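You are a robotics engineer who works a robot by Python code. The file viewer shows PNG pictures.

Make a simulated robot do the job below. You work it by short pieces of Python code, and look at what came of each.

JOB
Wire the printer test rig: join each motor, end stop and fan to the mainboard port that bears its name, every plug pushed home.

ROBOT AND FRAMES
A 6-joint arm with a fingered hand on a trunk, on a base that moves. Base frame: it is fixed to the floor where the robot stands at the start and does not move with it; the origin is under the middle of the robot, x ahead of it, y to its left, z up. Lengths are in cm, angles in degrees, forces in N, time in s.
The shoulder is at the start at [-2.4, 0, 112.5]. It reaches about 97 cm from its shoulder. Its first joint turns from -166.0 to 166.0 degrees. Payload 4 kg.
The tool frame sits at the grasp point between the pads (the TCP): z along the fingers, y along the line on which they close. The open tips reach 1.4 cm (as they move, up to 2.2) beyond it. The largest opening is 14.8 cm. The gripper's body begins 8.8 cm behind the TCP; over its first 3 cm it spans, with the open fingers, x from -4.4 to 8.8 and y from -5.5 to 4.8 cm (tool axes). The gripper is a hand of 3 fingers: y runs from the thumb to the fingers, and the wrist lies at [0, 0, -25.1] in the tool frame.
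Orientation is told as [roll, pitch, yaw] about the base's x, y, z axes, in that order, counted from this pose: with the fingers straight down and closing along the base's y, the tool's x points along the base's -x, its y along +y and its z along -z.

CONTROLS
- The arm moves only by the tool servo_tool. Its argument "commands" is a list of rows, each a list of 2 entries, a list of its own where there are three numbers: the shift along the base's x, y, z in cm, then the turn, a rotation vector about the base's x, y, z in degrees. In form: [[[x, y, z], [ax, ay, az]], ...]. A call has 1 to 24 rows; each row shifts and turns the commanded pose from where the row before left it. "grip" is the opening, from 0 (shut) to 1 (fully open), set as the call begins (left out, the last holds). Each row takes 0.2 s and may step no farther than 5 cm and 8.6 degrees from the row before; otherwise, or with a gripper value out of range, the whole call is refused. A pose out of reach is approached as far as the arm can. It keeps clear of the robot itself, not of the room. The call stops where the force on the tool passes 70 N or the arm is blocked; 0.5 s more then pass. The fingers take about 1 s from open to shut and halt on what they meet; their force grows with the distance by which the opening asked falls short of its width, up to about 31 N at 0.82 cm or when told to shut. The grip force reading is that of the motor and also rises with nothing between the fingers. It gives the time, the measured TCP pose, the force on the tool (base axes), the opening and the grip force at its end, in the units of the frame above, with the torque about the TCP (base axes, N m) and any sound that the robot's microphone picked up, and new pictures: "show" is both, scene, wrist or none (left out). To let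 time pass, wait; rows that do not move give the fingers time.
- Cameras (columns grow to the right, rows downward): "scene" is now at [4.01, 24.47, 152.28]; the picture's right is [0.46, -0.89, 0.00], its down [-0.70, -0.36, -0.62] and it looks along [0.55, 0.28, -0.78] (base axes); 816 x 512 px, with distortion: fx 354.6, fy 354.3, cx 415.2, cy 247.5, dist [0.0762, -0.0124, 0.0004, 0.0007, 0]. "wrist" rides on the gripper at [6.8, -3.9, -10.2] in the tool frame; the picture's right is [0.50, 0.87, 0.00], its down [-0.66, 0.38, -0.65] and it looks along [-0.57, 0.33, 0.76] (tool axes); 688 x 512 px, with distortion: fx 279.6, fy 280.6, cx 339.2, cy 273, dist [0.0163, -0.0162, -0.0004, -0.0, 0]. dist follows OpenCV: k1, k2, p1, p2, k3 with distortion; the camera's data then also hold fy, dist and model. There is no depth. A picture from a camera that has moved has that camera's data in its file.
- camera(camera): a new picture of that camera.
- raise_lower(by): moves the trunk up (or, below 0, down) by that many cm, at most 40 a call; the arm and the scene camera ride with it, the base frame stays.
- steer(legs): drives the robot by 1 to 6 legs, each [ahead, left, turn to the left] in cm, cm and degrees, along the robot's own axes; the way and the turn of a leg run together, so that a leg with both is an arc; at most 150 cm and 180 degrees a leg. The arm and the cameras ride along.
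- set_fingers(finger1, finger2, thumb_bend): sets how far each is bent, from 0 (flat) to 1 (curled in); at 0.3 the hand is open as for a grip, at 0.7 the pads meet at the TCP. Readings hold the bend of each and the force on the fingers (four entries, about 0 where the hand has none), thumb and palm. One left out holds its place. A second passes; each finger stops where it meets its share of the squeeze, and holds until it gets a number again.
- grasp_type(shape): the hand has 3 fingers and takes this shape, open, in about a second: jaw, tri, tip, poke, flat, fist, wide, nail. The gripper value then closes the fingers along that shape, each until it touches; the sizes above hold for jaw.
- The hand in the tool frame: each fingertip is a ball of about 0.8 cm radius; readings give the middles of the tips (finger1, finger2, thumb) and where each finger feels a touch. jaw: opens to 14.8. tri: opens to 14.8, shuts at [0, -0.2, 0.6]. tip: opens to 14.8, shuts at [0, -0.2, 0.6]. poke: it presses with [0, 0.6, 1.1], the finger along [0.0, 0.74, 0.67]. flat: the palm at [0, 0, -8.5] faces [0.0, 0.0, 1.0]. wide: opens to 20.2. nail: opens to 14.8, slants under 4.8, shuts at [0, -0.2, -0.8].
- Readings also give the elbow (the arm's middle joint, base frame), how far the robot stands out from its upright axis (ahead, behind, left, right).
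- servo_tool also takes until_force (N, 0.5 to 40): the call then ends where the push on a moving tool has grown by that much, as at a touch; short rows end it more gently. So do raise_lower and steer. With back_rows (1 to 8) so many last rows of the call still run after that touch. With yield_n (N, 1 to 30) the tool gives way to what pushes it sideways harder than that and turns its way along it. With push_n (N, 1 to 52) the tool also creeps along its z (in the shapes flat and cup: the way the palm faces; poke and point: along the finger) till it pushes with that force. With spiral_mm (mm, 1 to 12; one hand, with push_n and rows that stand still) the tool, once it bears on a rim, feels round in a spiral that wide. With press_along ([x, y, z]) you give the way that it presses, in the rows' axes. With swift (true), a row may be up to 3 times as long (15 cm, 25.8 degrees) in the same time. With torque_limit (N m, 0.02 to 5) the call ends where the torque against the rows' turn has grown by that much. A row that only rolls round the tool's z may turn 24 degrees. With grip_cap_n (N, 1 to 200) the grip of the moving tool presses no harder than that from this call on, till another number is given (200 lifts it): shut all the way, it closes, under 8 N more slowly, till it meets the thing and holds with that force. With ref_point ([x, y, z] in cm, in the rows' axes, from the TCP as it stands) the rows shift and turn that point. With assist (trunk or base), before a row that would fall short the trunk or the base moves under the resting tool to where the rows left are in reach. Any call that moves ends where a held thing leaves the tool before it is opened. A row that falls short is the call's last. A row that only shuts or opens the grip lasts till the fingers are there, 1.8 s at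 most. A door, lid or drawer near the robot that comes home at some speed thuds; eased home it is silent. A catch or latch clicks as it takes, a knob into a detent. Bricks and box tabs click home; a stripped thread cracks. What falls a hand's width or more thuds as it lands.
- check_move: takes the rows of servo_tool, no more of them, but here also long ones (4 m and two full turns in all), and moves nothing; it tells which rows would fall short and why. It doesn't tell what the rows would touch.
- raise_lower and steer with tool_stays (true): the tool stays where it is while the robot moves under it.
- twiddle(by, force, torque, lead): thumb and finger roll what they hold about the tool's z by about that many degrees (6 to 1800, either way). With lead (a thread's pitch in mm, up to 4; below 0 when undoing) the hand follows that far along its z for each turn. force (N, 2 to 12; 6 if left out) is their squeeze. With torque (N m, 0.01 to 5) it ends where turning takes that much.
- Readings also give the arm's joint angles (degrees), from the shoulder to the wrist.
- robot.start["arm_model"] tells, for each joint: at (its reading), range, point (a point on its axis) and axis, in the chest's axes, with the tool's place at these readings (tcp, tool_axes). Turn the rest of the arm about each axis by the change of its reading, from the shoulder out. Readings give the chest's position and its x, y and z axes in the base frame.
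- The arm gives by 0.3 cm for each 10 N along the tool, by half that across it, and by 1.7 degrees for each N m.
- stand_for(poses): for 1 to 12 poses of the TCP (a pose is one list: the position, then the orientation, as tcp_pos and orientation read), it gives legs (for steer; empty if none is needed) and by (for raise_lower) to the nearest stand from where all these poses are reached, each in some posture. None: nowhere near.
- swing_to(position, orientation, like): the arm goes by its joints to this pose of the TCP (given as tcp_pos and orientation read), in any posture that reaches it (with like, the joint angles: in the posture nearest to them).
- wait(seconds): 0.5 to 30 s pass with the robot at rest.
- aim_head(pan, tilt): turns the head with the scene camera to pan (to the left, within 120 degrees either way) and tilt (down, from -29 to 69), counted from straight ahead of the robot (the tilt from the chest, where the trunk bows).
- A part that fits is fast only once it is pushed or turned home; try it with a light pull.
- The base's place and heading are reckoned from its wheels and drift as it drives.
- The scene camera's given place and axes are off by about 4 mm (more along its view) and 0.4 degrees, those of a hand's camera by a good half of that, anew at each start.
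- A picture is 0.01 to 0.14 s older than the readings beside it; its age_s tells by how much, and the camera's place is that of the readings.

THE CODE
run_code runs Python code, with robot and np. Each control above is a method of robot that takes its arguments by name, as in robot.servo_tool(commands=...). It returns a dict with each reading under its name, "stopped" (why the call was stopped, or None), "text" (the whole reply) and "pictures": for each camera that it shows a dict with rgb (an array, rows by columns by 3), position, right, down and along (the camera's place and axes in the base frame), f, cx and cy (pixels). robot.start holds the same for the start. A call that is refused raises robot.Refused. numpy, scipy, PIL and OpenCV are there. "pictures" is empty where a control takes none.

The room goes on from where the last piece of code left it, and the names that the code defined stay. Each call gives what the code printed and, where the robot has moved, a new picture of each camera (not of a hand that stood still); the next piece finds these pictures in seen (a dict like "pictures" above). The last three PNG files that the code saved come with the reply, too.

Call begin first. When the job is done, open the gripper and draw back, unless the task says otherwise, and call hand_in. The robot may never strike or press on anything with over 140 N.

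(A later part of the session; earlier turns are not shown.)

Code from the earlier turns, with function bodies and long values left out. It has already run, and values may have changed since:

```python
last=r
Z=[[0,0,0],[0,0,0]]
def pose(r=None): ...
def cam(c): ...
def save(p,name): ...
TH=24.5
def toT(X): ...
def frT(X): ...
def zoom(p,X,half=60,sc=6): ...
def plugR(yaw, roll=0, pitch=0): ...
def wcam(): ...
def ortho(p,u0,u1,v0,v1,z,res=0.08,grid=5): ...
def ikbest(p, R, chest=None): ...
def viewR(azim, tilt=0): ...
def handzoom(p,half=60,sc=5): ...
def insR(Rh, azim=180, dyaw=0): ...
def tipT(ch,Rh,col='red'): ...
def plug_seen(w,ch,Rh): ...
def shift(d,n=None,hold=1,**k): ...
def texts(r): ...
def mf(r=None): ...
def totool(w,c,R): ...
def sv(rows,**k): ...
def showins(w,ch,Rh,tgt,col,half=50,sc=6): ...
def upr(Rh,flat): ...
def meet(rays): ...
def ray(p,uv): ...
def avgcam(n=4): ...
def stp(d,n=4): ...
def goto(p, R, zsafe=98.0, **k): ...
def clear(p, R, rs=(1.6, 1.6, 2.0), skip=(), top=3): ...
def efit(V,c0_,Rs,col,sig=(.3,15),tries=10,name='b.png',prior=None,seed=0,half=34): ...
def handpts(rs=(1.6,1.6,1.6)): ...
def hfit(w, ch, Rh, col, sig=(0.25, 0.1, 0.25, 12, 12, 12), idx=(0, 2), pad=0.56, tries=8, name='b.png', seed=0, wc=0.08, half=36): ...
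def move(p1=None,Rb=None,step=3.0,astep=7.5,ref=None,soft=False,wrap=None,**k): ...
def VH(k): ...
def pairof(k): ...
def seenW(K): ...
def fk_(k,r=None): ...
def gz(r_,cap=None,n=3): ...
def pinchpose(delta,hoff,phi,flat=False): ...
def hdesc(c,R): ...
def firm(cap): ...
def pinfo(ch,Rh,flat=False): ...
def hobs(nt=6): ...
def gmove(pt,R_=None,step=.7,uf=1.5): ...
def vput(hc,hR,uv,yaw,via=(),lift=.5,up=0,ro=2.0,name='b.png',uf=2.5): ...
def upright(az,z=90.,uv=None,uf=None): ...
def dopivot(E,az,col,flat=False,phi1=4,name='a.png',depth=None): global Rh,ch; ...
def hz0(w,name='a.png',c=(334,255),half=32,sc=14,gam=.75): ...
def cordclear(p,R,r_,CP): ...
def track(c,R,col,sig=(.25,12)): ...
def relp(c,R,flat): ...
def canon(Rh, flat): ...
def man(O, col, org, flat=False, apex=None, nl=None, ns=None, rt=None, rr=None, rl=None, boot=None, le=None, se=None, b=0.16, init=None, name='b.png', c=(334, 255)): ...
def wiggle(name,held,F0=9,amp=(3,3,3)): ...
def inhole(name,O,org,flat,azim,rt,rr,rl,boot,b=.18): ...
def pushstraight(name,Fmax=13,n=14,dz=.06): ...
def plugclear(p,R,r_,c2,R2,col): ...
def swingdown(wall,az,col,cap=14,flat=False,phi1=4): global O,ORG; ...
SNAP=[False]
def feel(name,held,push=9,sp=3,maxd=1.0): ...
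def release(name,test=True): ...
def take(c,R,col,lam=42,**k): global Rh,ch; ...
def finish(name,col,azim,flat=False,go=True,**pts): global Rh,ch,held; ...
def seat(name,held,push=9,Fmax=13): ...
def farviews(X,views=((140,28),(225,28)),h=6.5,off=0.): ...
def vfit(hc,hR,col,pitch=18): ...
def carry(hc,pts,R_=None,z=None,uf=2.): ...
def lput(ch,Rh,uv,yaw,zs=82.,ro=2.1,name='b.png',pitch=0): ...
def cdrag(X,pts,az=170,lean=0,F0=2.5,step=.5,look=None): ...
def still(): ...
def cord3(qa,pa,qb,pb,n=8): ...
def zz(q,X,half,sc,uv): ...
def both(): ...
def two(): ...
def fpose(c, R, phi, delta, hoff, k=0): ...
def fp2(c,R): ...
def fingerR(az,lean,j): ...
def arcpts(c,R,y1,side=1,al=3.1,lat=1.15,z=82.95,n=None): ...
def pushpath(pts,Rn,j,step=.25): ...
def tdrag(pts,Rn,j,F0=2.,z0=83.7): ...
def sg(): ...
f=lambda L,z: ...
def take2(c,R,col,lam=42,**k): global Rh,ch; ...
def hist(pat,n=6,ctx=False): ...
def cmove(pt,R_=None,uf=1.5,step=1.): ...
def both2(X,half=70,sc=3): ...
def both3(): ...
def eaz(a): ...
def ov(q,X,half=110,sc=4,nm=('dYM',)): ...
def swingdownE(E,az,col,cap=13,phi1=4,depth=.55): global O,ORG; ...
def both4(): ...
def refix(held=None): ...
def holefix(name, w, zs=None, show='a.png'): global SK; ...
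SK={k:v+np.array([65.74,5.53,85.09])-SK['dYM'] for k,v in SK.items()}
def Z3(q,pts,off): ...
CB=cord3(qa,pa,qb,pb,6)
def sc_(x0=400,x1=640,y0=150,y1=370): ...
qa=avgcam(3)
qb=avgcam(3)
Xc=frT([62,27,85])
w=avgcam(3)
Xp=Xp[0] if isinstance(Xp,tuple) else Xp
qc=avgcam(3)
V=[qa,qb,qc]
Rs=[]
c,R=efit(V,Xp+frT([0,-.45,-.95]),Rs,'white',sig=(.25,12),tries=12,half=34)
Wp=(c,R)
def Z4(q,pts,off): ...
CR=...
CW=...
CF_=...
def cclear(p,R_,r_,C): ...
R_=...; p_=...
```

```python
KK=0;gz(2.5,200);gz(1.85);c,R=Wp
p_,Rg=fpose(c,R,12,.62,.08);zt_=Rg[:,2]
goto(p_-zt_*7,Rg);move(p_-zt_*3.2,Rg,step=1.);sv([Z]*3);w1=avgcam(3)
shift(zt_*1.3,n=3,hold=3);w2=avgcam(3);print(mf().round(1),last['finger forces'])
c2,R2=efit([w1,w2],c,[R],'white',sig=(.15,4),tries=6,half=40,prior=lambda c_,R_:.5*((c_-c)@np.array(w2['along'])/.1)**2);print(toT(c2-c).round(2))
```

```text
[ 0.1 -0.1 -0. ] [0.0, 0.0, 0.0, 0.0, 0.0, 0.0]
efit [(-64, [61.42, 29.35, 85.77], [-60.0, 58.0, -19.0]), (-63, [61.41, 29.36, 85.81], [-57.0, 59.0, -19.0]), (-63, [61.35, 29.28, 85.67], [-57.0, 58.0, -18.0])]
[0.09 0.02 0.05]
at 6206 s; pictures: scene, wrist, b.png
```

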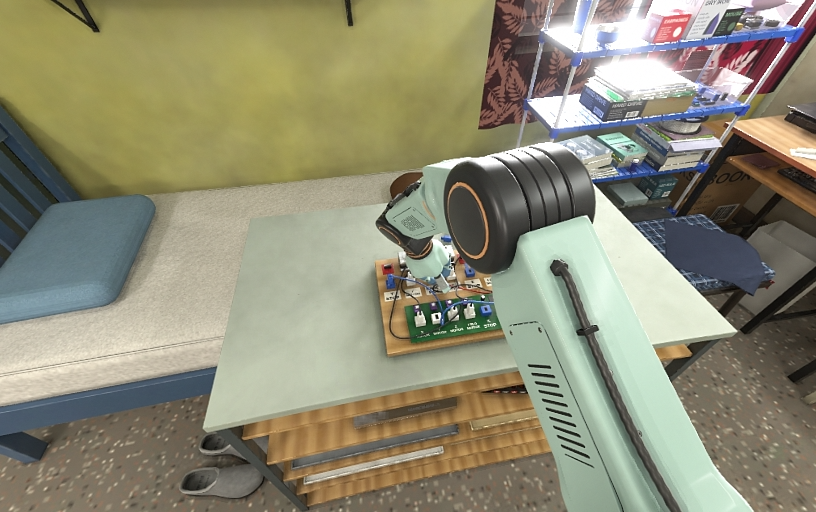

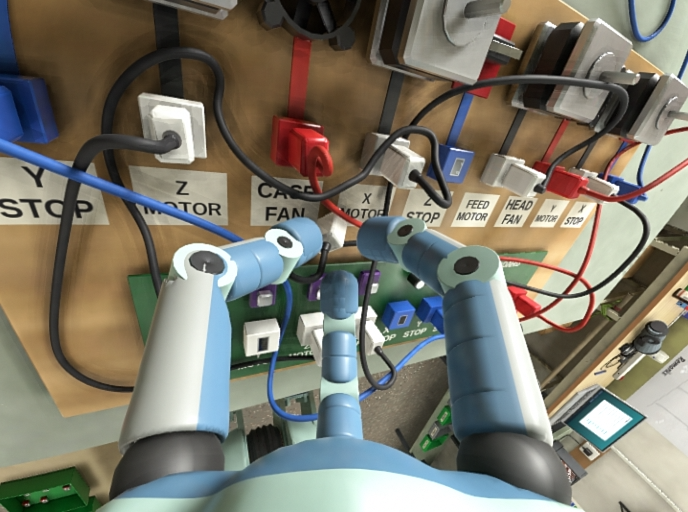

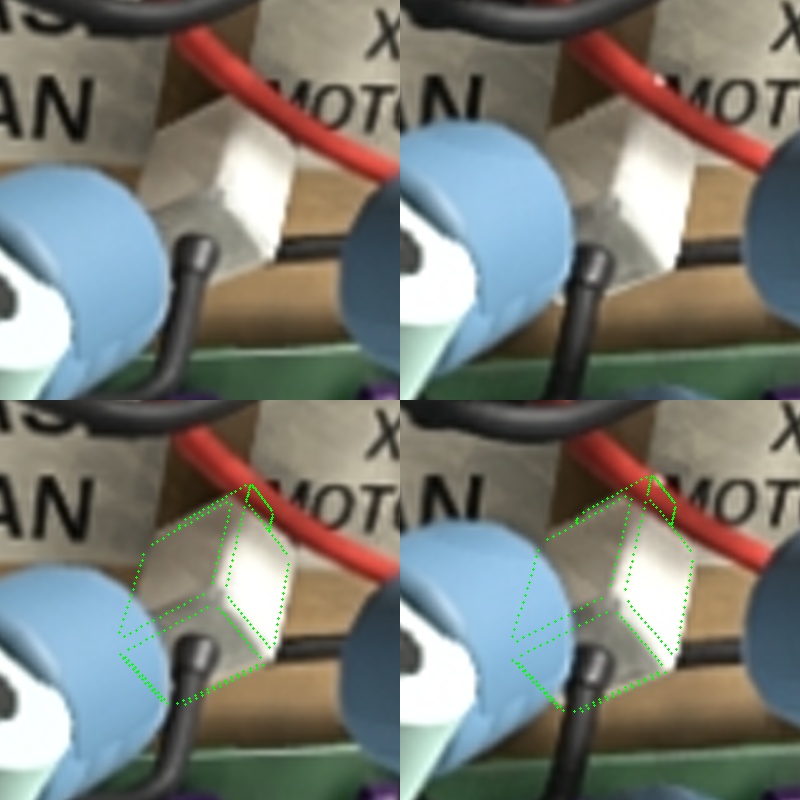

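```python
c=(c+c2)/2+(c2-c)*.25;p_,Rg=fpose(c,R,12,.62,.08);g=[]
d=p_-seenW(np.zeros(3));lat=d-zt_*(d@zt_);print(toT(lat).round(2),(d@zt_).round(2));shift(lat,n=1,hold=2)
L=d@zt_
for i in range(3):
    shift(zt_*L/3,n=3,hold=3);g.append(handzoom(wcam(),44,4));print(mf().round(1),last['finger forces'])
print(toT(p_-seenW(np.zeros(3))).round(2));save(np.hstack(g),'a.png')
w=avgcam(3);cc_,Rc_=totool(w,c,R);ch,Rh=hfit(w,cc_,Rc_,'white',sig=(.15,.15,.15,6,6,6),idx=pairof(0),pad=1.,wc=1.);print(np.round(pinfo(ch,Rh),2),hdesc(cc_,Rc_))
```

```text
[ 0.06  0.07 -0.02] 1.99
[-0.   0.   0.1] [0.0, 0.0, 0.0, 0.0, 0.1, 0.0]
[-0.  -0.1 -0.3] [0.0, 0.0, 0.0, 0.1, 0.0, 0.0]
[ 0.1 -0.1  0.4] [0.0, 0.0, 0.0, 0.0, 0.1, 0.0]
[-0.02 -0.09 -0.19]
-19.0 {'c': [-0.49, -0.01, 1.4], 'phi': 7.3, 'yaw': 1.1, 'roll': -0.6}
-18.5 {'c': [-0.47, -0.02, 1.4], 'phi': 8.8, 'yaw': 1.4, 'roll': -4.5}
-17.2 {'c': [-0.64, 0.05, 1.41], 'phi': -0.2, 'yaw': -0.6, 'roll': -7.6}
pinch in plug [[-0.8, -1.53, -0.34], [-0.84, 1.46, -0.27]]
[ 0.82 -0.3   7.31] {'c': [-0.63, 0.05, 1.38], 'phi': 12.0, 'yaw': 0.2, 'roll': -0.0}
at 6211 s; pictures: scene, wrist, a.png, b.png
```

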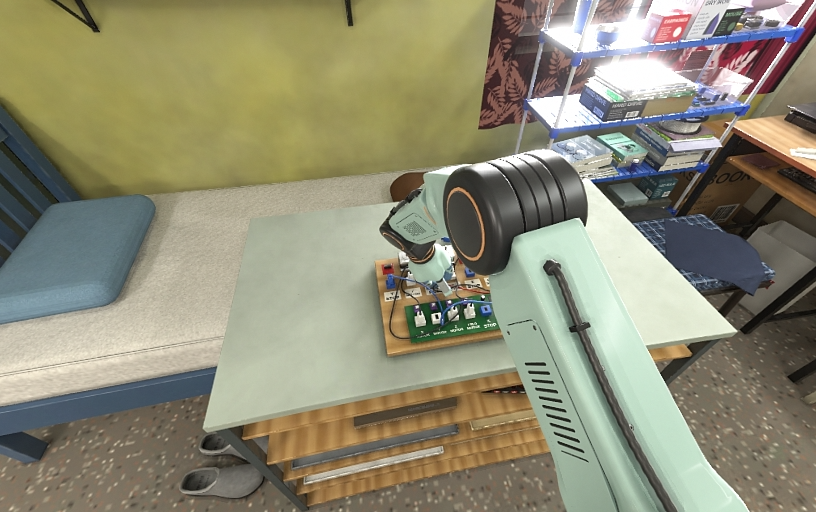

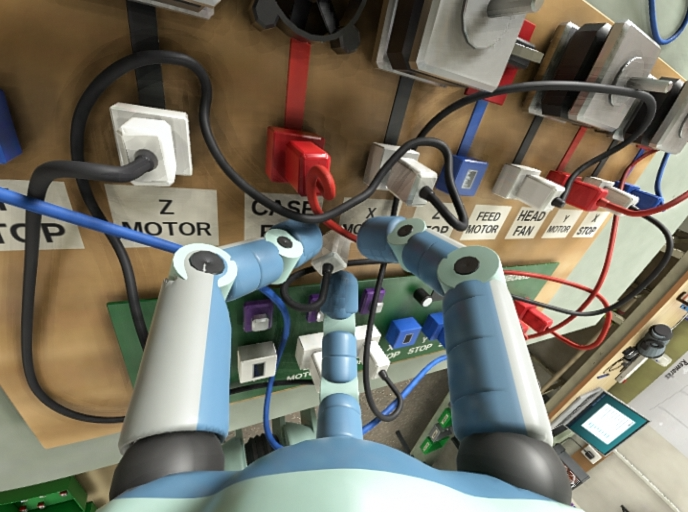

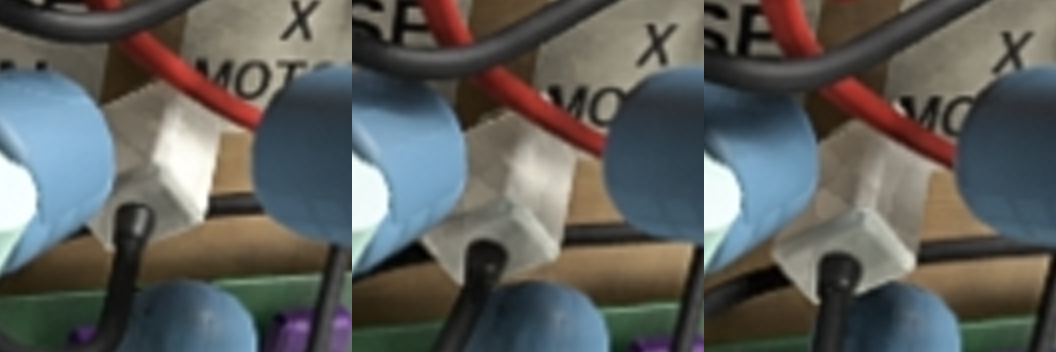

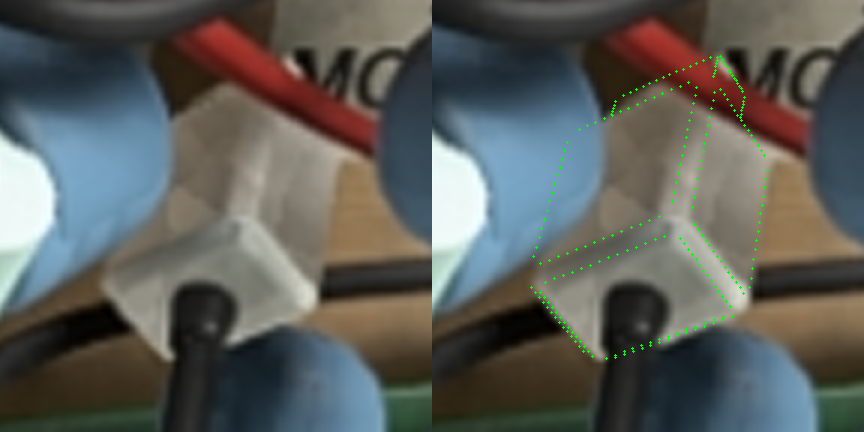

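```python
e3w=Rg@VH(0)[:,0];shift(zt_*.3+e3w*.1,n=2,hold=3);g=[handzoom(wcam(),44,4)];print(mf().round(1))
gz(1.55,6,4);g.append(handzoom(wcam(),44,4));sv([Z]*9,grip=0.,grip_cap_n=7);fk_(0);g.append(handzoom(wcam(),44,4))
r=sv([[(-zt_*.15).tolist(),[0,0,0]]]*6+[Z]*3);fk_(0);g.append(handzoom(wcam(),44,4));save(np.hstack(g),'c.png');print(r['stopped'])
O=hobs(10);_,ORG=hz0(O['w'],gam=.85,c=(333,257));print((O['TT']@VH(0)).round(2).tolist(),(O['TP']@VH(0)).round(2).tolist(),O['FF'].round(1))
```

```text
[-0.1 -0.2  0.1]
tips [[1.05, 0.02, 0.4], [-0.52, 1.19, 0.57], [-0.74, -1.2, 0.52]] touch [[0.5, 0.1, 0.32], [-0.62, 0.55, 0.49], [-0.67, -0.56, 0.51]] ff [1.8, 2.6, 3.0] gf 5.3 F [-0.  -0.1 -0. ]
tips [[1.05, 0.02, 0.4], [-0.52, 1.19, 0.57], [-0.74, -1.2, 0.52]] touch [[0.31, 0.02, 0.37], [-0.68, 0.6, 0.52], [-0.75, -0.52, 0.49]] ff [1.6, 2.8, 3.0] gf 5.3 F [-0.  0.  0.]
None
[[0.39, 0.11, 0.39], [-0.67, 0.62, 0.5], [-0.66, -0.52, 0.49]] [[1.05, 0.02, 0.4], [-0.52, 1.19, 0.57], [-0.74, -1.2, 0.52]] [1.7 2.7 2.9]
at 6220 s; pictures: scene, wrist, c.png, a.png
```

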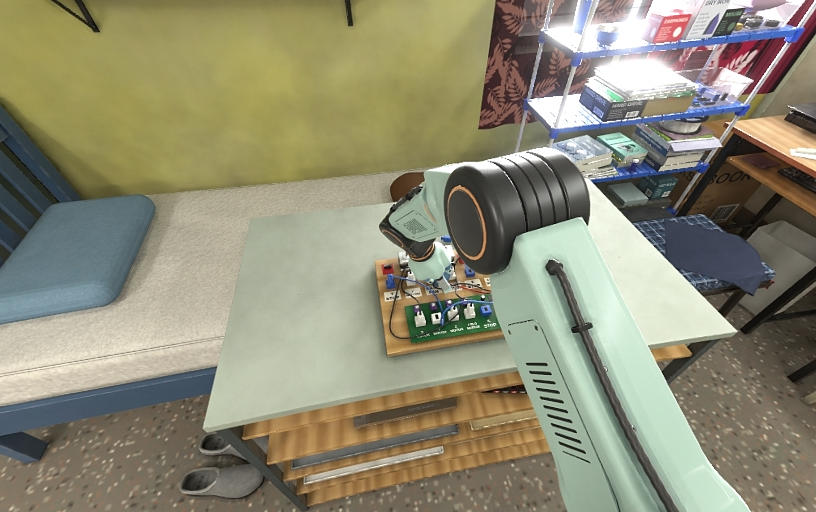

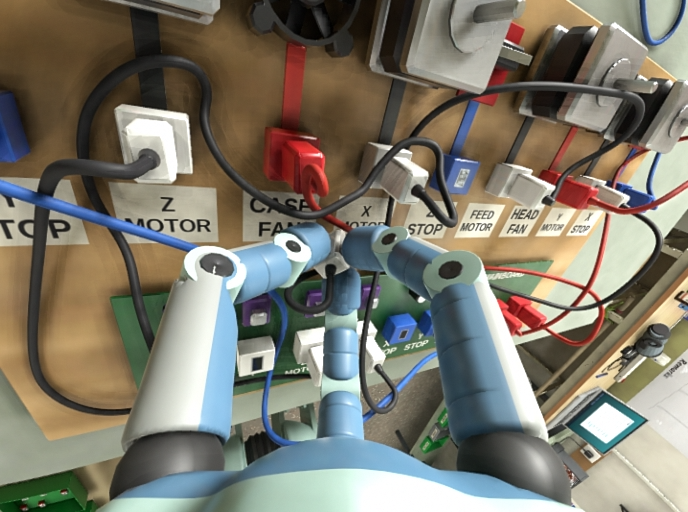

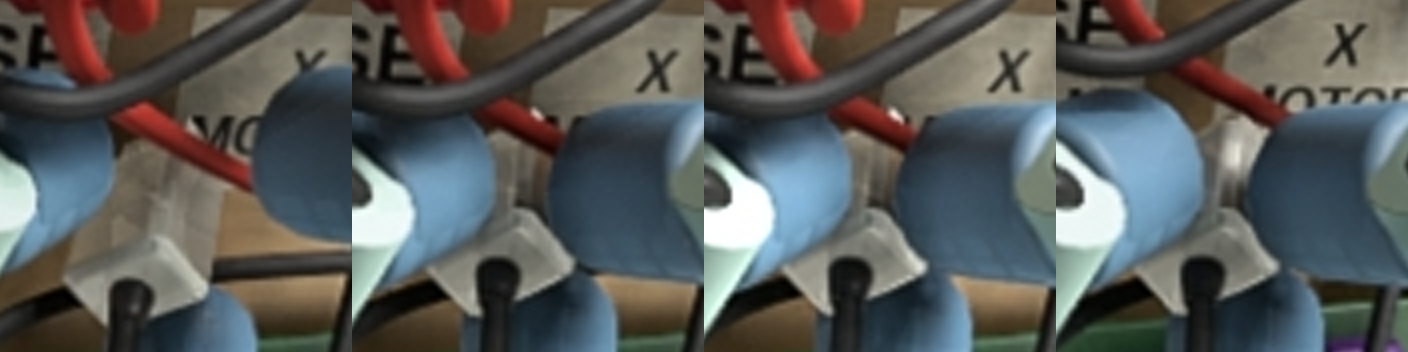

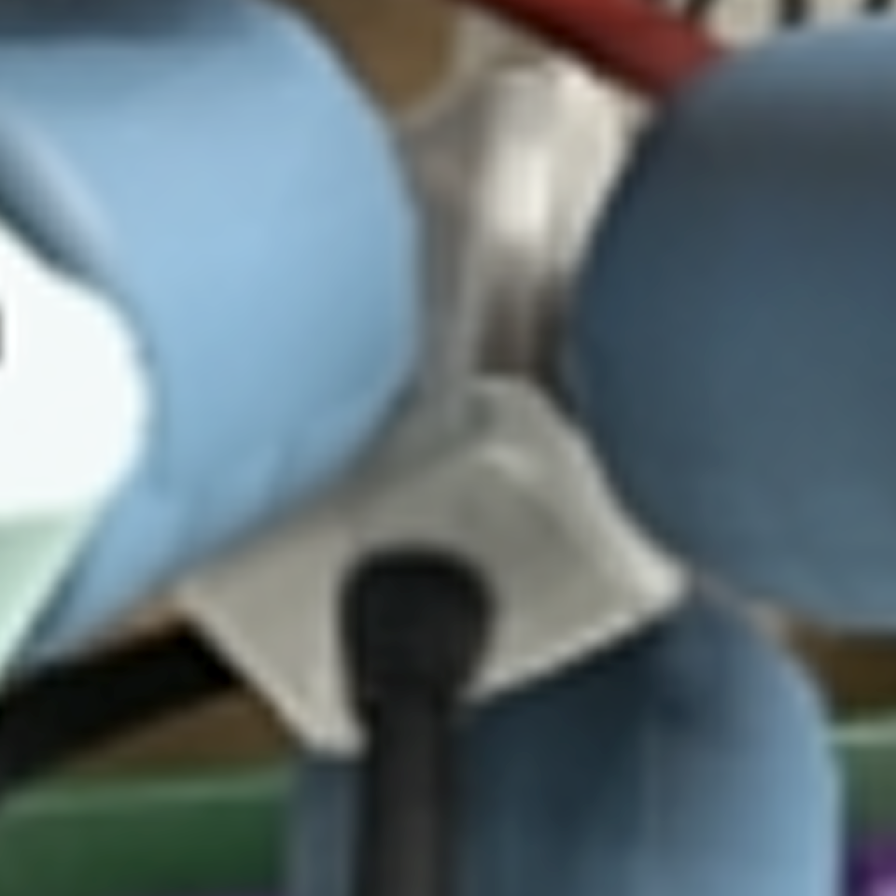

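```python
r=sv([[(-zt_*.4).tolist(),[0,0,0]]]*6+[Z]*3,until_force=2.);print(r['stopped'],mf().round(1));firm(10)
c0_,R0h=pinchpose(.6,-.2,2);ch,Rh=hfit(avgcam(4),c0_,R0h,'white',sig=(.15,.12,.2,6,8,6),idx=pairof(KK),pad=.58,wc=.12,tries=12);print(np.round(pinfo(ch,Rh),2))
O=hobs(10);_,ORG=hz0(O['w'],gam=.85,c=(333,257));print((O['TT']@VH(0)).round(2).tolist(),(O['TP']@VH(0)).round(2).tolist(),O['FF'].round(1),((O['TT']-ch)@Rh).round(2).tolist())
```

```text
None [ 0.2  0.2 -0.2]
tips [[0.89, 0.0, 0.37], [-0.55, 1.21, 0.4], [-0.74, -1.2, 0.52]] touch [[0.42, 0.11, 0.43], [-0.68, 0.6, 0.4], [-0.53, -0.63, 0.51]] ff [3.2, 4.2, 4.7] gf 6.4 F [ 0.2 -0.2 -0.2]
-14.6 {'c': [-0.45, -0.02, 1.23], 'phi': 5.9, 'yaw': 2.0, 'roll': -10.7}
-14.4 {'c': [-0.44, -0.02, 1.21], 'phi': 5.8, 'yaw': 2.9, 'roll': -11.7}
-14.0 {'c': [-0.43, -0.05, 1.17], 'phi': 5.9, 'yaw': 2.8, 'roll': -11.1}
pinch in plug [[-0.79, -1.23, -0.25], [-0.78, 1.18, 0.0]]
[ 0.78 -0.12  5.71]
[[0.4, 0.1, 0.4], [-0.65, 0.63, 0.4], [-0.56, -0.59, 0.52]] [[0.89, 0.0, 0.37], [-0.56, 1.19, 0.4], [-0.74, -1.2, 0.52]] [3.  4.3 4.8] [[-0.73, -0.31, 0.89], [-0.82, -0.64, -0.24], [-0.73, 0.54, 0.06]]
at 6227 s; pictures: scene, wrist, b.png, a.png
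```

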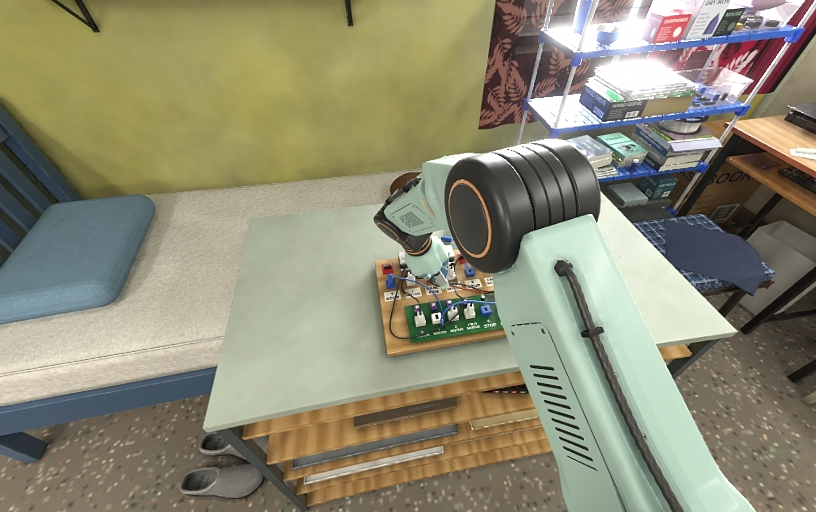

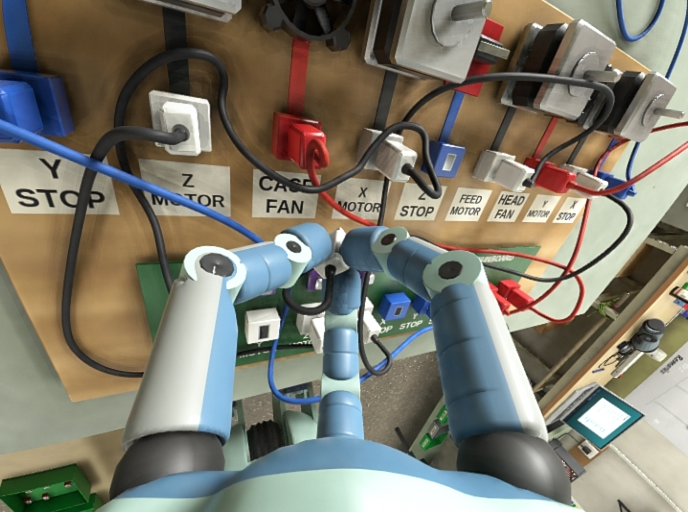

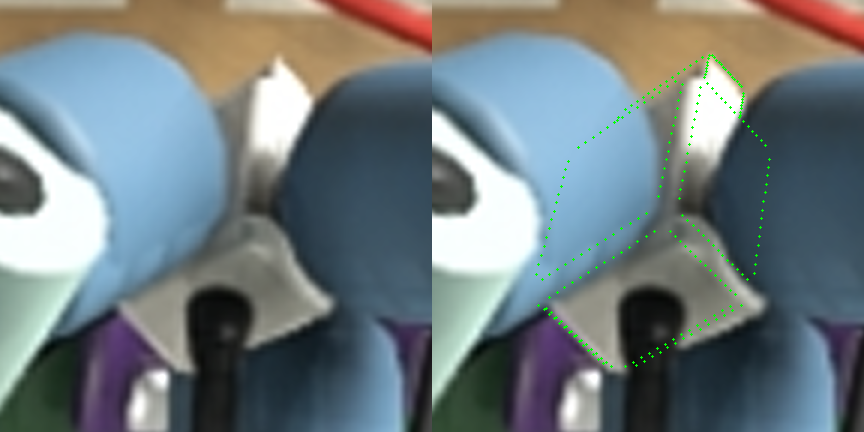

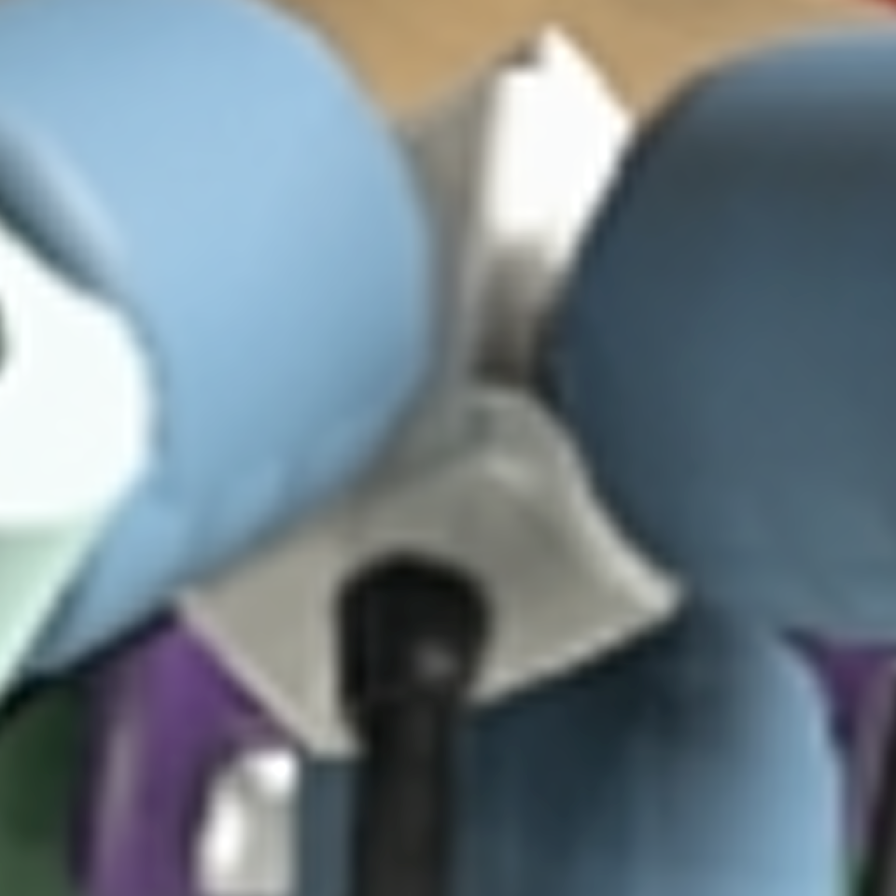

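```python
ch,Rh=man(O,'white',ORG,False,c=(333,257),name='c.png',init=(ch,Rh),apex=(551,26),ns=(625,112),rt=(480,468),rr=(612,622),rl=(200,603),boot=(412,615),le=(520,680),se=(255,682))
print(np.round(pinfo(ch,Rh),2));held=(ch,Rh,'white');K=tipT(ch,Rh,'white')
Ri=insR(upr(Rh,False),0);pf=frT(SK['pYM']-[0,0,.8])-Ri@K
print(clear(pf,Ri,(.9,1.3,1.3),skip=('pYM',),top=3),clear(pf,Ri,(1.65,)*3,skip=('pYM',),top=2),ikbest(pf,Ri))
```

```text
3.2 {'c': [-0.42, 0.01, 1.11], 'phi': 4.6, 'yaw': 0.2, 'roll': -5.8} tip [-0.27  0.01  2.96] T [[-0.64, -0.18, 0.86], [-0.73, -0.6, -0.23], [-0.6, 0.6, -0.03]] sd [0.03 0.02 0.05 0.92 0.77 1.88] [0.4, -0.1, 0.2, -0.5, 1.5, 0.1, -1.0, 0.9, -0.5, 0.3, -0.0, -0.6, -0.1, 0.1, -0.0, 0.9, 0.0, 0.1, -0.3, 0.2, 0.0, 0.4]
[ 0.66 -0.18  4.61]
[(0.18, 'pXMplug', 'th3'), (0.35, 'pZMplug', 'f23'), (1.44, 'pXM', 'th0')] [(-0.03, 'pXMplug', 'th2'), (0.17, 'pZMplug', 'f22')] (array([-7., 39.,  0., 93.,  0., 45., 73.]), True)
at 6227 s; pictures: c.png
```

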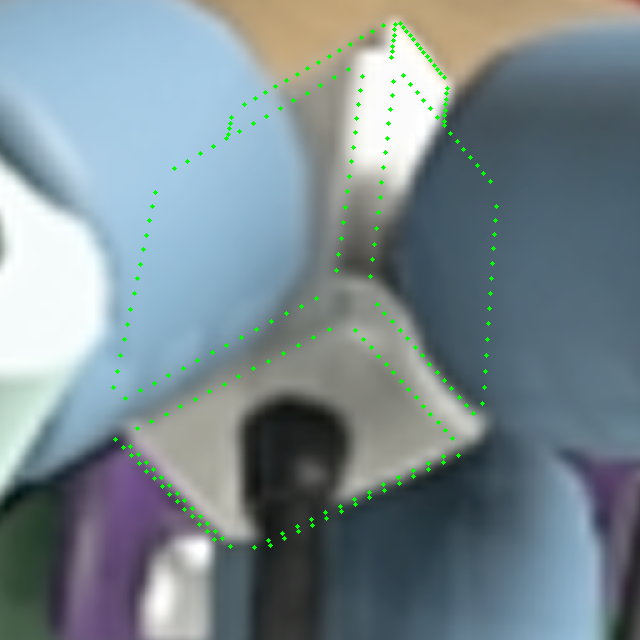

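```python
def seat(name,held,push=9,Fmax=13):
    e=feel(name,held,push=push);sn=SNAP[0];ff=last['finger forces']
    print('snap',sn,'still held',min(ff[1],ff[4])>1.5);return sn
def align(name,h=1.5,n=2):
    for i in range(n):
        w=avgcam(2);holefix(name,w);e=toT(seenW(K))-SK[name];print(e.round(2));shift(frT([0,0,h]-e),n=2,hold=3)
    w=avgcam(2);holefix(name,w);e=toT(seenW(K))-SK[name];print(e.round(2),mf().round(1));return e
p_,R_=pose();gmove(toT(p_+R_@K)+[0,0,4],step=.8);gmove([57,31.5,92.5],Ri,step=.7);holefix('pYM',avgcam(2))
gmove(SK['pYM']+[1.6,0,3.2],Ri,step=.6);gmove(SK['pYM']+[0,0,2.2],Ri,step=.4);still()
e=align('pYM');Xg=frT(SK['pYM']+[0,0,2.5]);save(np.hstack([zoom(wcam(),Xg,80,5)[0],zoom(cam('scene'),Xg,25,16)[0]]),'b.png')
O=hobs(10);_,ORG=hz0(O['w'],gam=.85,c=(333,257));print((O['TT']@VH(0)).round(2).tolist(),(O['TP']@VH(0)).round(2).tolist(),O['FF'].round(1))
```

```text
[61.56 29.35 91.19] True [-0.2  0.  -0.1] []
[57, 31.5, 92.5] True [-0.1 -0.2  0.3] []
hole pYM [53.1  32.55 85.67] score 0.93 moved [-0.06 -0.02  0.  ]
[54.7  32.55 88.87] True [ 0.3 -0.1 -0.1] []
[53.1  32.55 87.87] True [ 0.1 -0.2 -0.3] []
[53.4 32.4 90.7] [ 0.3  0.1 -0.1] [2.8, 4.8, 0.0, 0.0, 5.0, 0.0] [-7. 36.  0. 94.  1. 48. 72.]
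hole pYM [53.16 32.61 85.67] score 0.93 moved [0.06 0.06 0.  ]
[-0.21 -0.06  2.08]
hole pYM [53.14 32.61 85.67] score 0.93 moved [-0.02  0.    0.  ]
[-0.04 -0.03  1.63]
hole pYM [53.16 32.57 85.67] score 0.92 moved [ 0.02 -0.04  0.  ]
[0.07 0.05 1.42] [ 0.1 -0.2  0. ]
[[0.36, 0.03, 0.4], [-0.59, 0.59, 0.38], [-0.57, -0.6, 0.5]] [[0.89, 0.0, 0.37], [-0.59, 1.15, 0.42], [-0.74, -1.2, 0.52]] [2.9 4.9 5. ]
at 6243 s; pictures: scene, wrist, b.png, a.png
```

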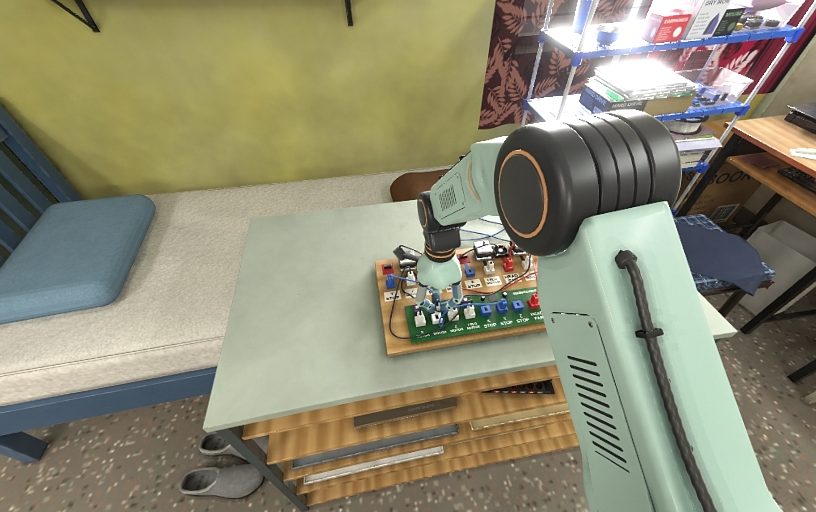

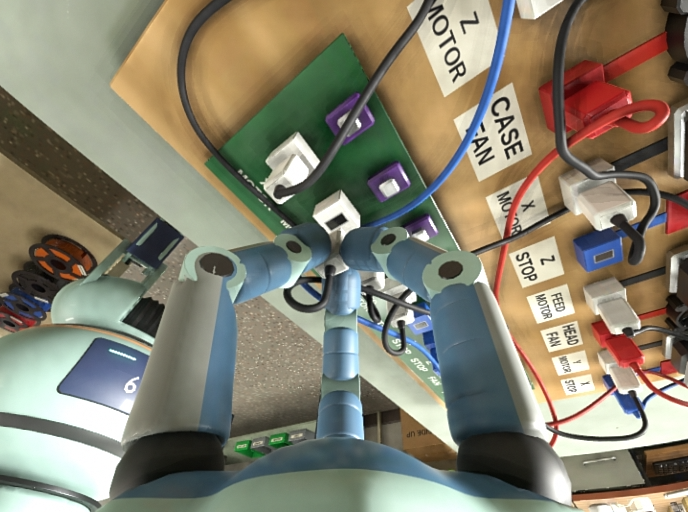

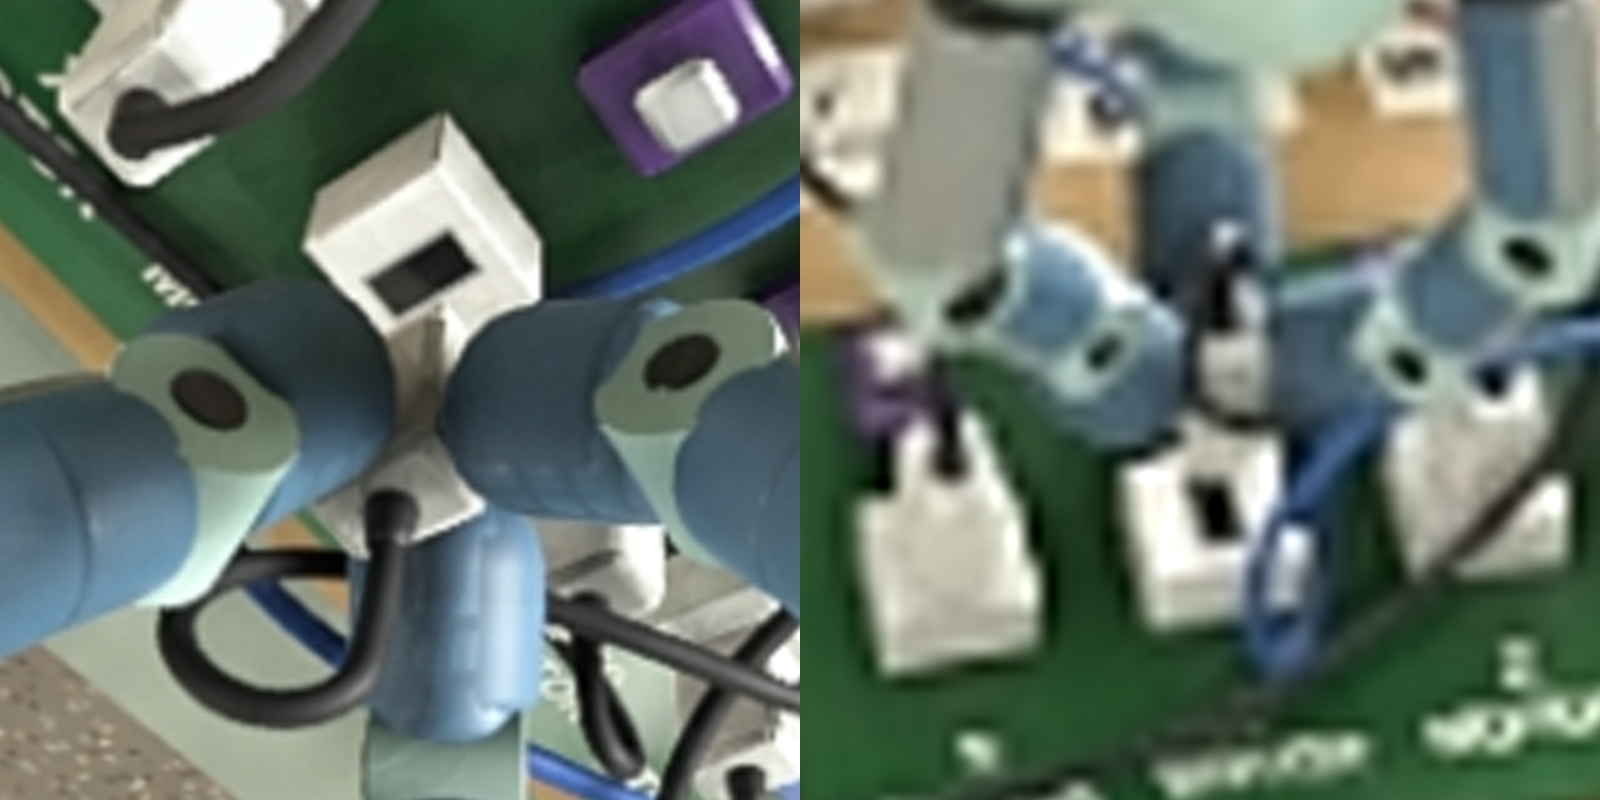

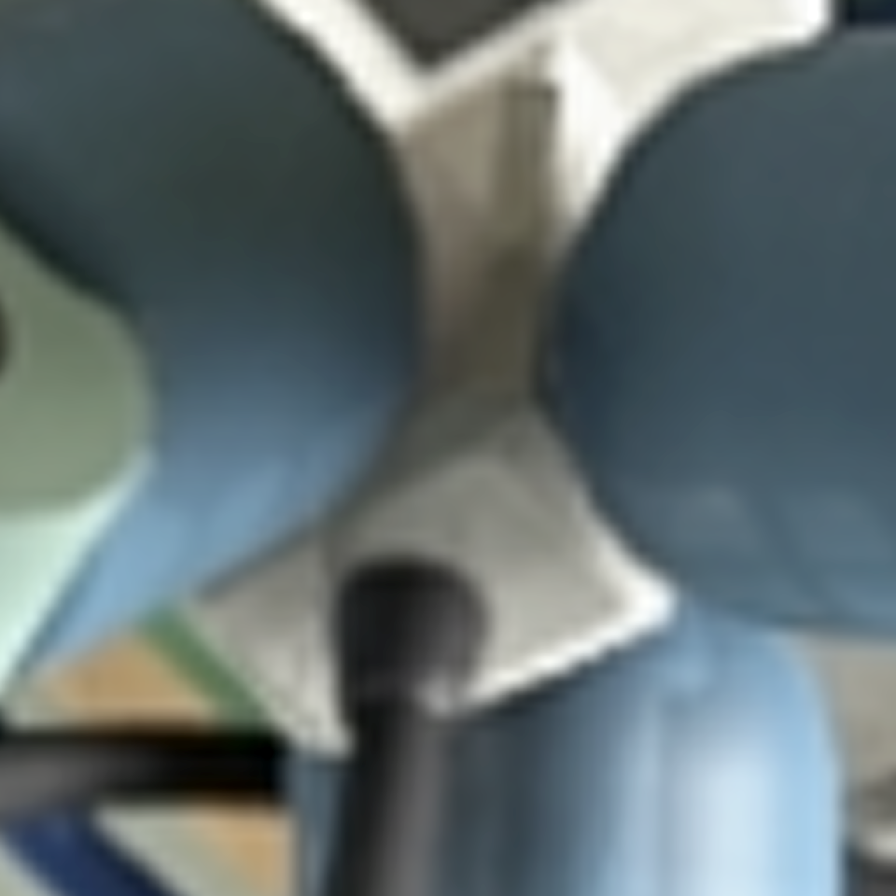

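```python
firm(14);shift(frT([-.05,-.03,-1.12]),n=4,hold=3);w=avgcam(3);print((toT(seenW(K))-SK['pYM']).round(2),mf().round(1));fk_(0)
save(np.hstack([zoom(w,plug_seen(w,ch,Rh)[0],44,8)[0],showins(w,ch,Rh,frT(SK['pYM']),'white',44,8)]),'b.png')
```

```text
tips [[0.99, 0.07, 0.34], [-0.45, 1.17, 0.39], [-0.68, -1.11, 0.5]] touch [[0.38, 0.01, 0.45], [-0.55, 0.62, 0.47], [-0.54, -0.57, 0.54]] ff [5.6, 6.6, 7.2] gf 10.4 F [0.  0.1 0. ]
[ 0.06 -0.05  0.21] [0.  0.4 0.2]
tips [[0.99, 0.07, 0.34], [-0.45, 1.17, 0.39], [-0.68, -1.11, 0.5]] touch [[0.34, 0.03, 0.44], [-0.62, 0.53, 0.45], [-0.63, -0.57, 0.49]] ff [5.5, 6.7, 7.4] gf 9.7 F [0.  0.4 0.2]
at 6247 s; pictures: scene, wrist, b.png
```

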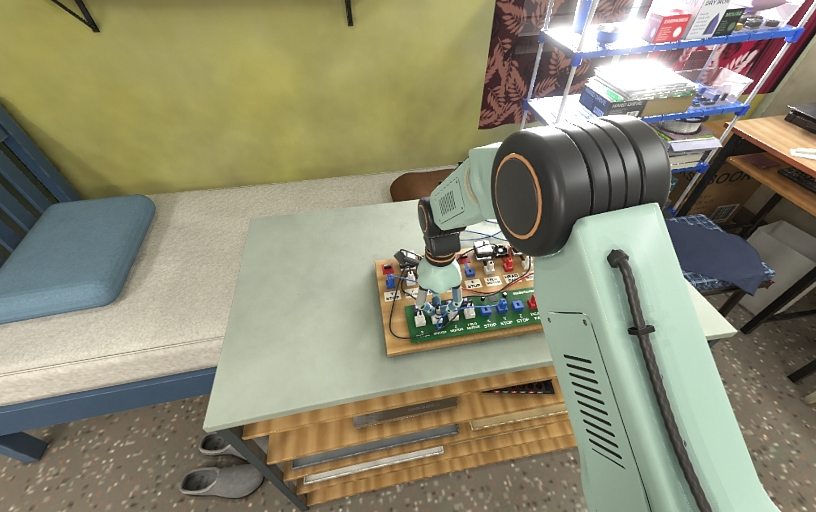

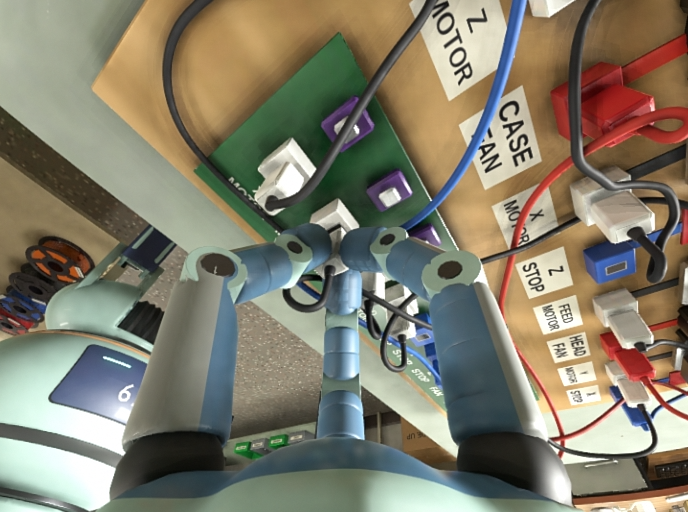

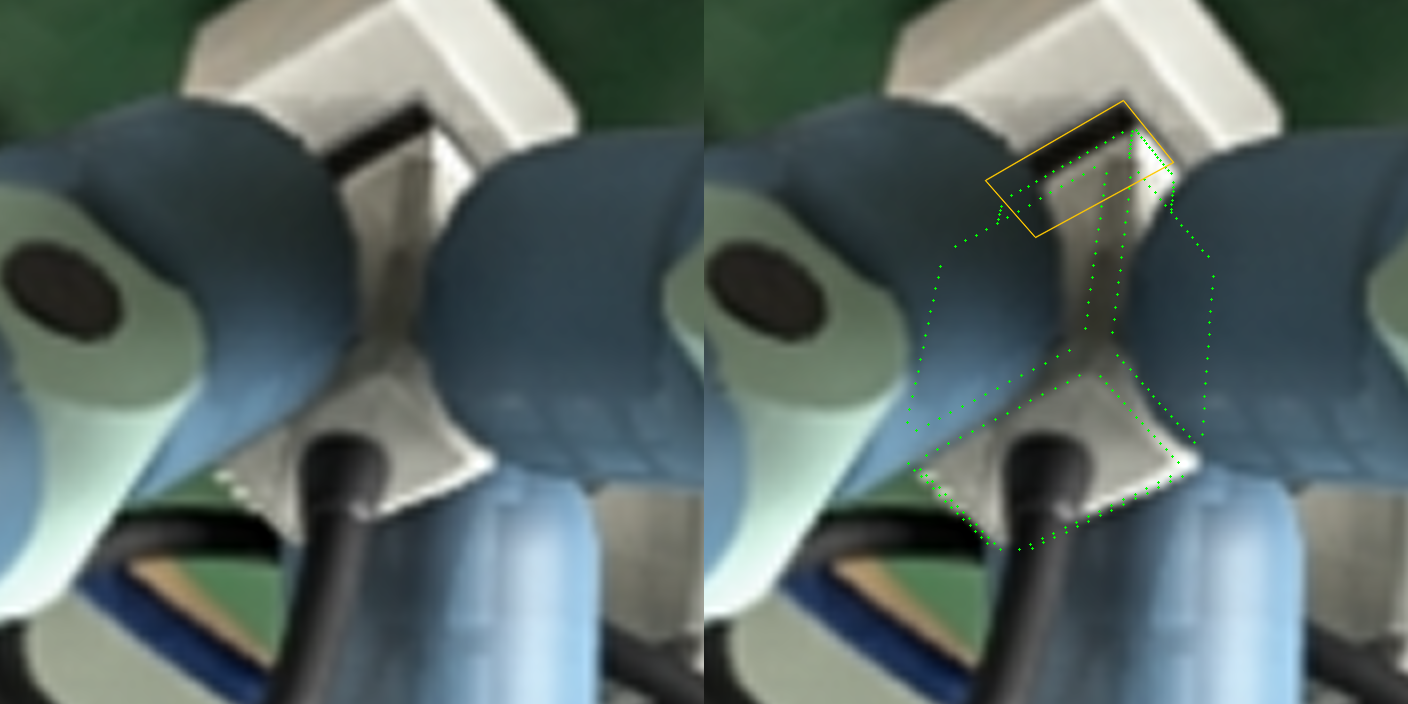

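```python
stp([-.09,.05,0],3);g=[zoom(wcam(),plug_seen(wcam(),ch,Rh)[0],36,8)[0]]
for i in range(9):
    F=stp([0,0,-.07],3)
    if F[2]>1.5: break
w=avgcam(2);g.append(zoom(w,plug_seen(w,ch,Rh)[0],36,8)[0]);print(i,F.round(1),(toT(seenW(K))-SK['pYM']).round(2),texts(last));fk_(0);save(np.hstack(g),'b.png')
```

```text
3 [0.1 0.  1.5] [-0.03  0.03 -0.05] []
tips [[0.96, -0.08, 0.31], [-0.45, 1.17, 0.39], [-0.68, -1.11, 0.5]] touch [[0.38, -0.01, 0.37], [-0.56, 0.63, 0.4], [-0.55, -0.58, 0.54]] ff [5.6, 6.7, 7.8] gf 9.5 F [0.1 0.  1.5]
at 6251 s; pictures: scene, wrist, b.png
```

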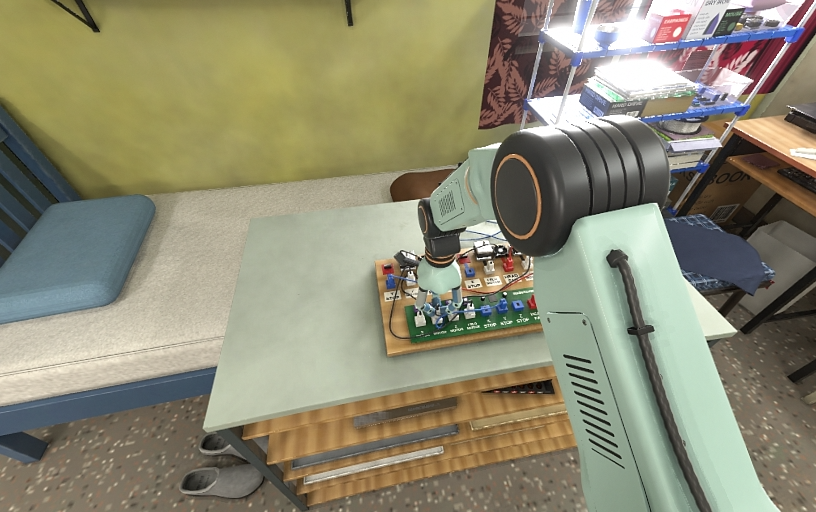

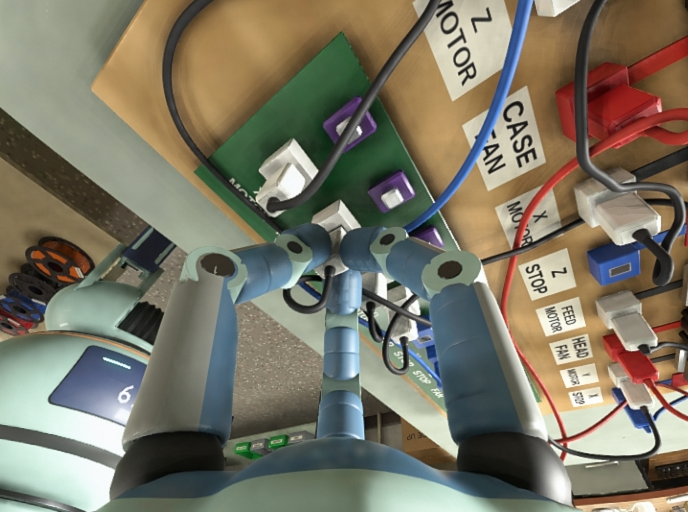

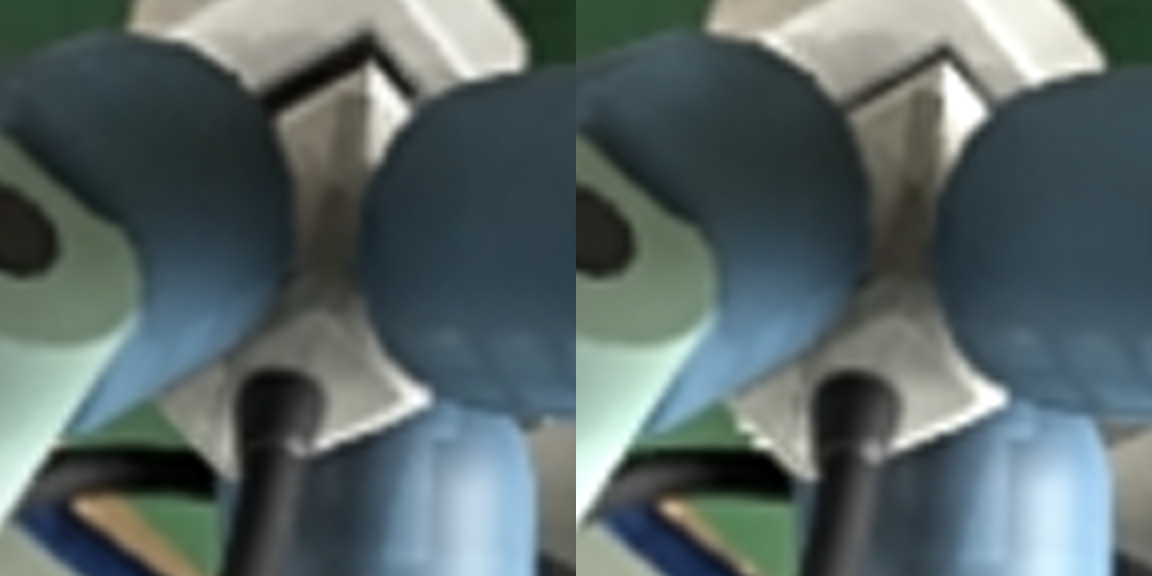

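```python
r=sv([Z]*4,push_n=9,spiral_mm=2,press_along=[0,0,-1.]);print(texts(r));SNAP[0]=any('heard: snap' in t for t in texts(r))
r=sv([Z]*3);print(texts(r),(toT(seenW(K))-SK['pYM']).round(2),mf().round(1));fk_(0);save(handzoom(wcam(),44,8),'a.png')
```

```text
['heard: snap', 'stopped in row 4: it sank and bears again, or is held from two sides; the commanded pose is now the measured one']
[] [ 0.11  0.14 -0.84] [ 0.4 -0.5  1.9]
tips [[0.68, 0.01, 0.27], [-0.33, 1.14, 0.42], [-0.69, -1.12, 0.47]] touch [[0.19, 0.15, 0.34], [-0.39, 0.55, 0.55], [-0.55, -0.57, 0.46]] ff [6.1, 8.0, 8.1] gf 9.9 F [ 0.4 -0.5  1.9]
at 6264 s; pictures: scene, wrist, a.png
```

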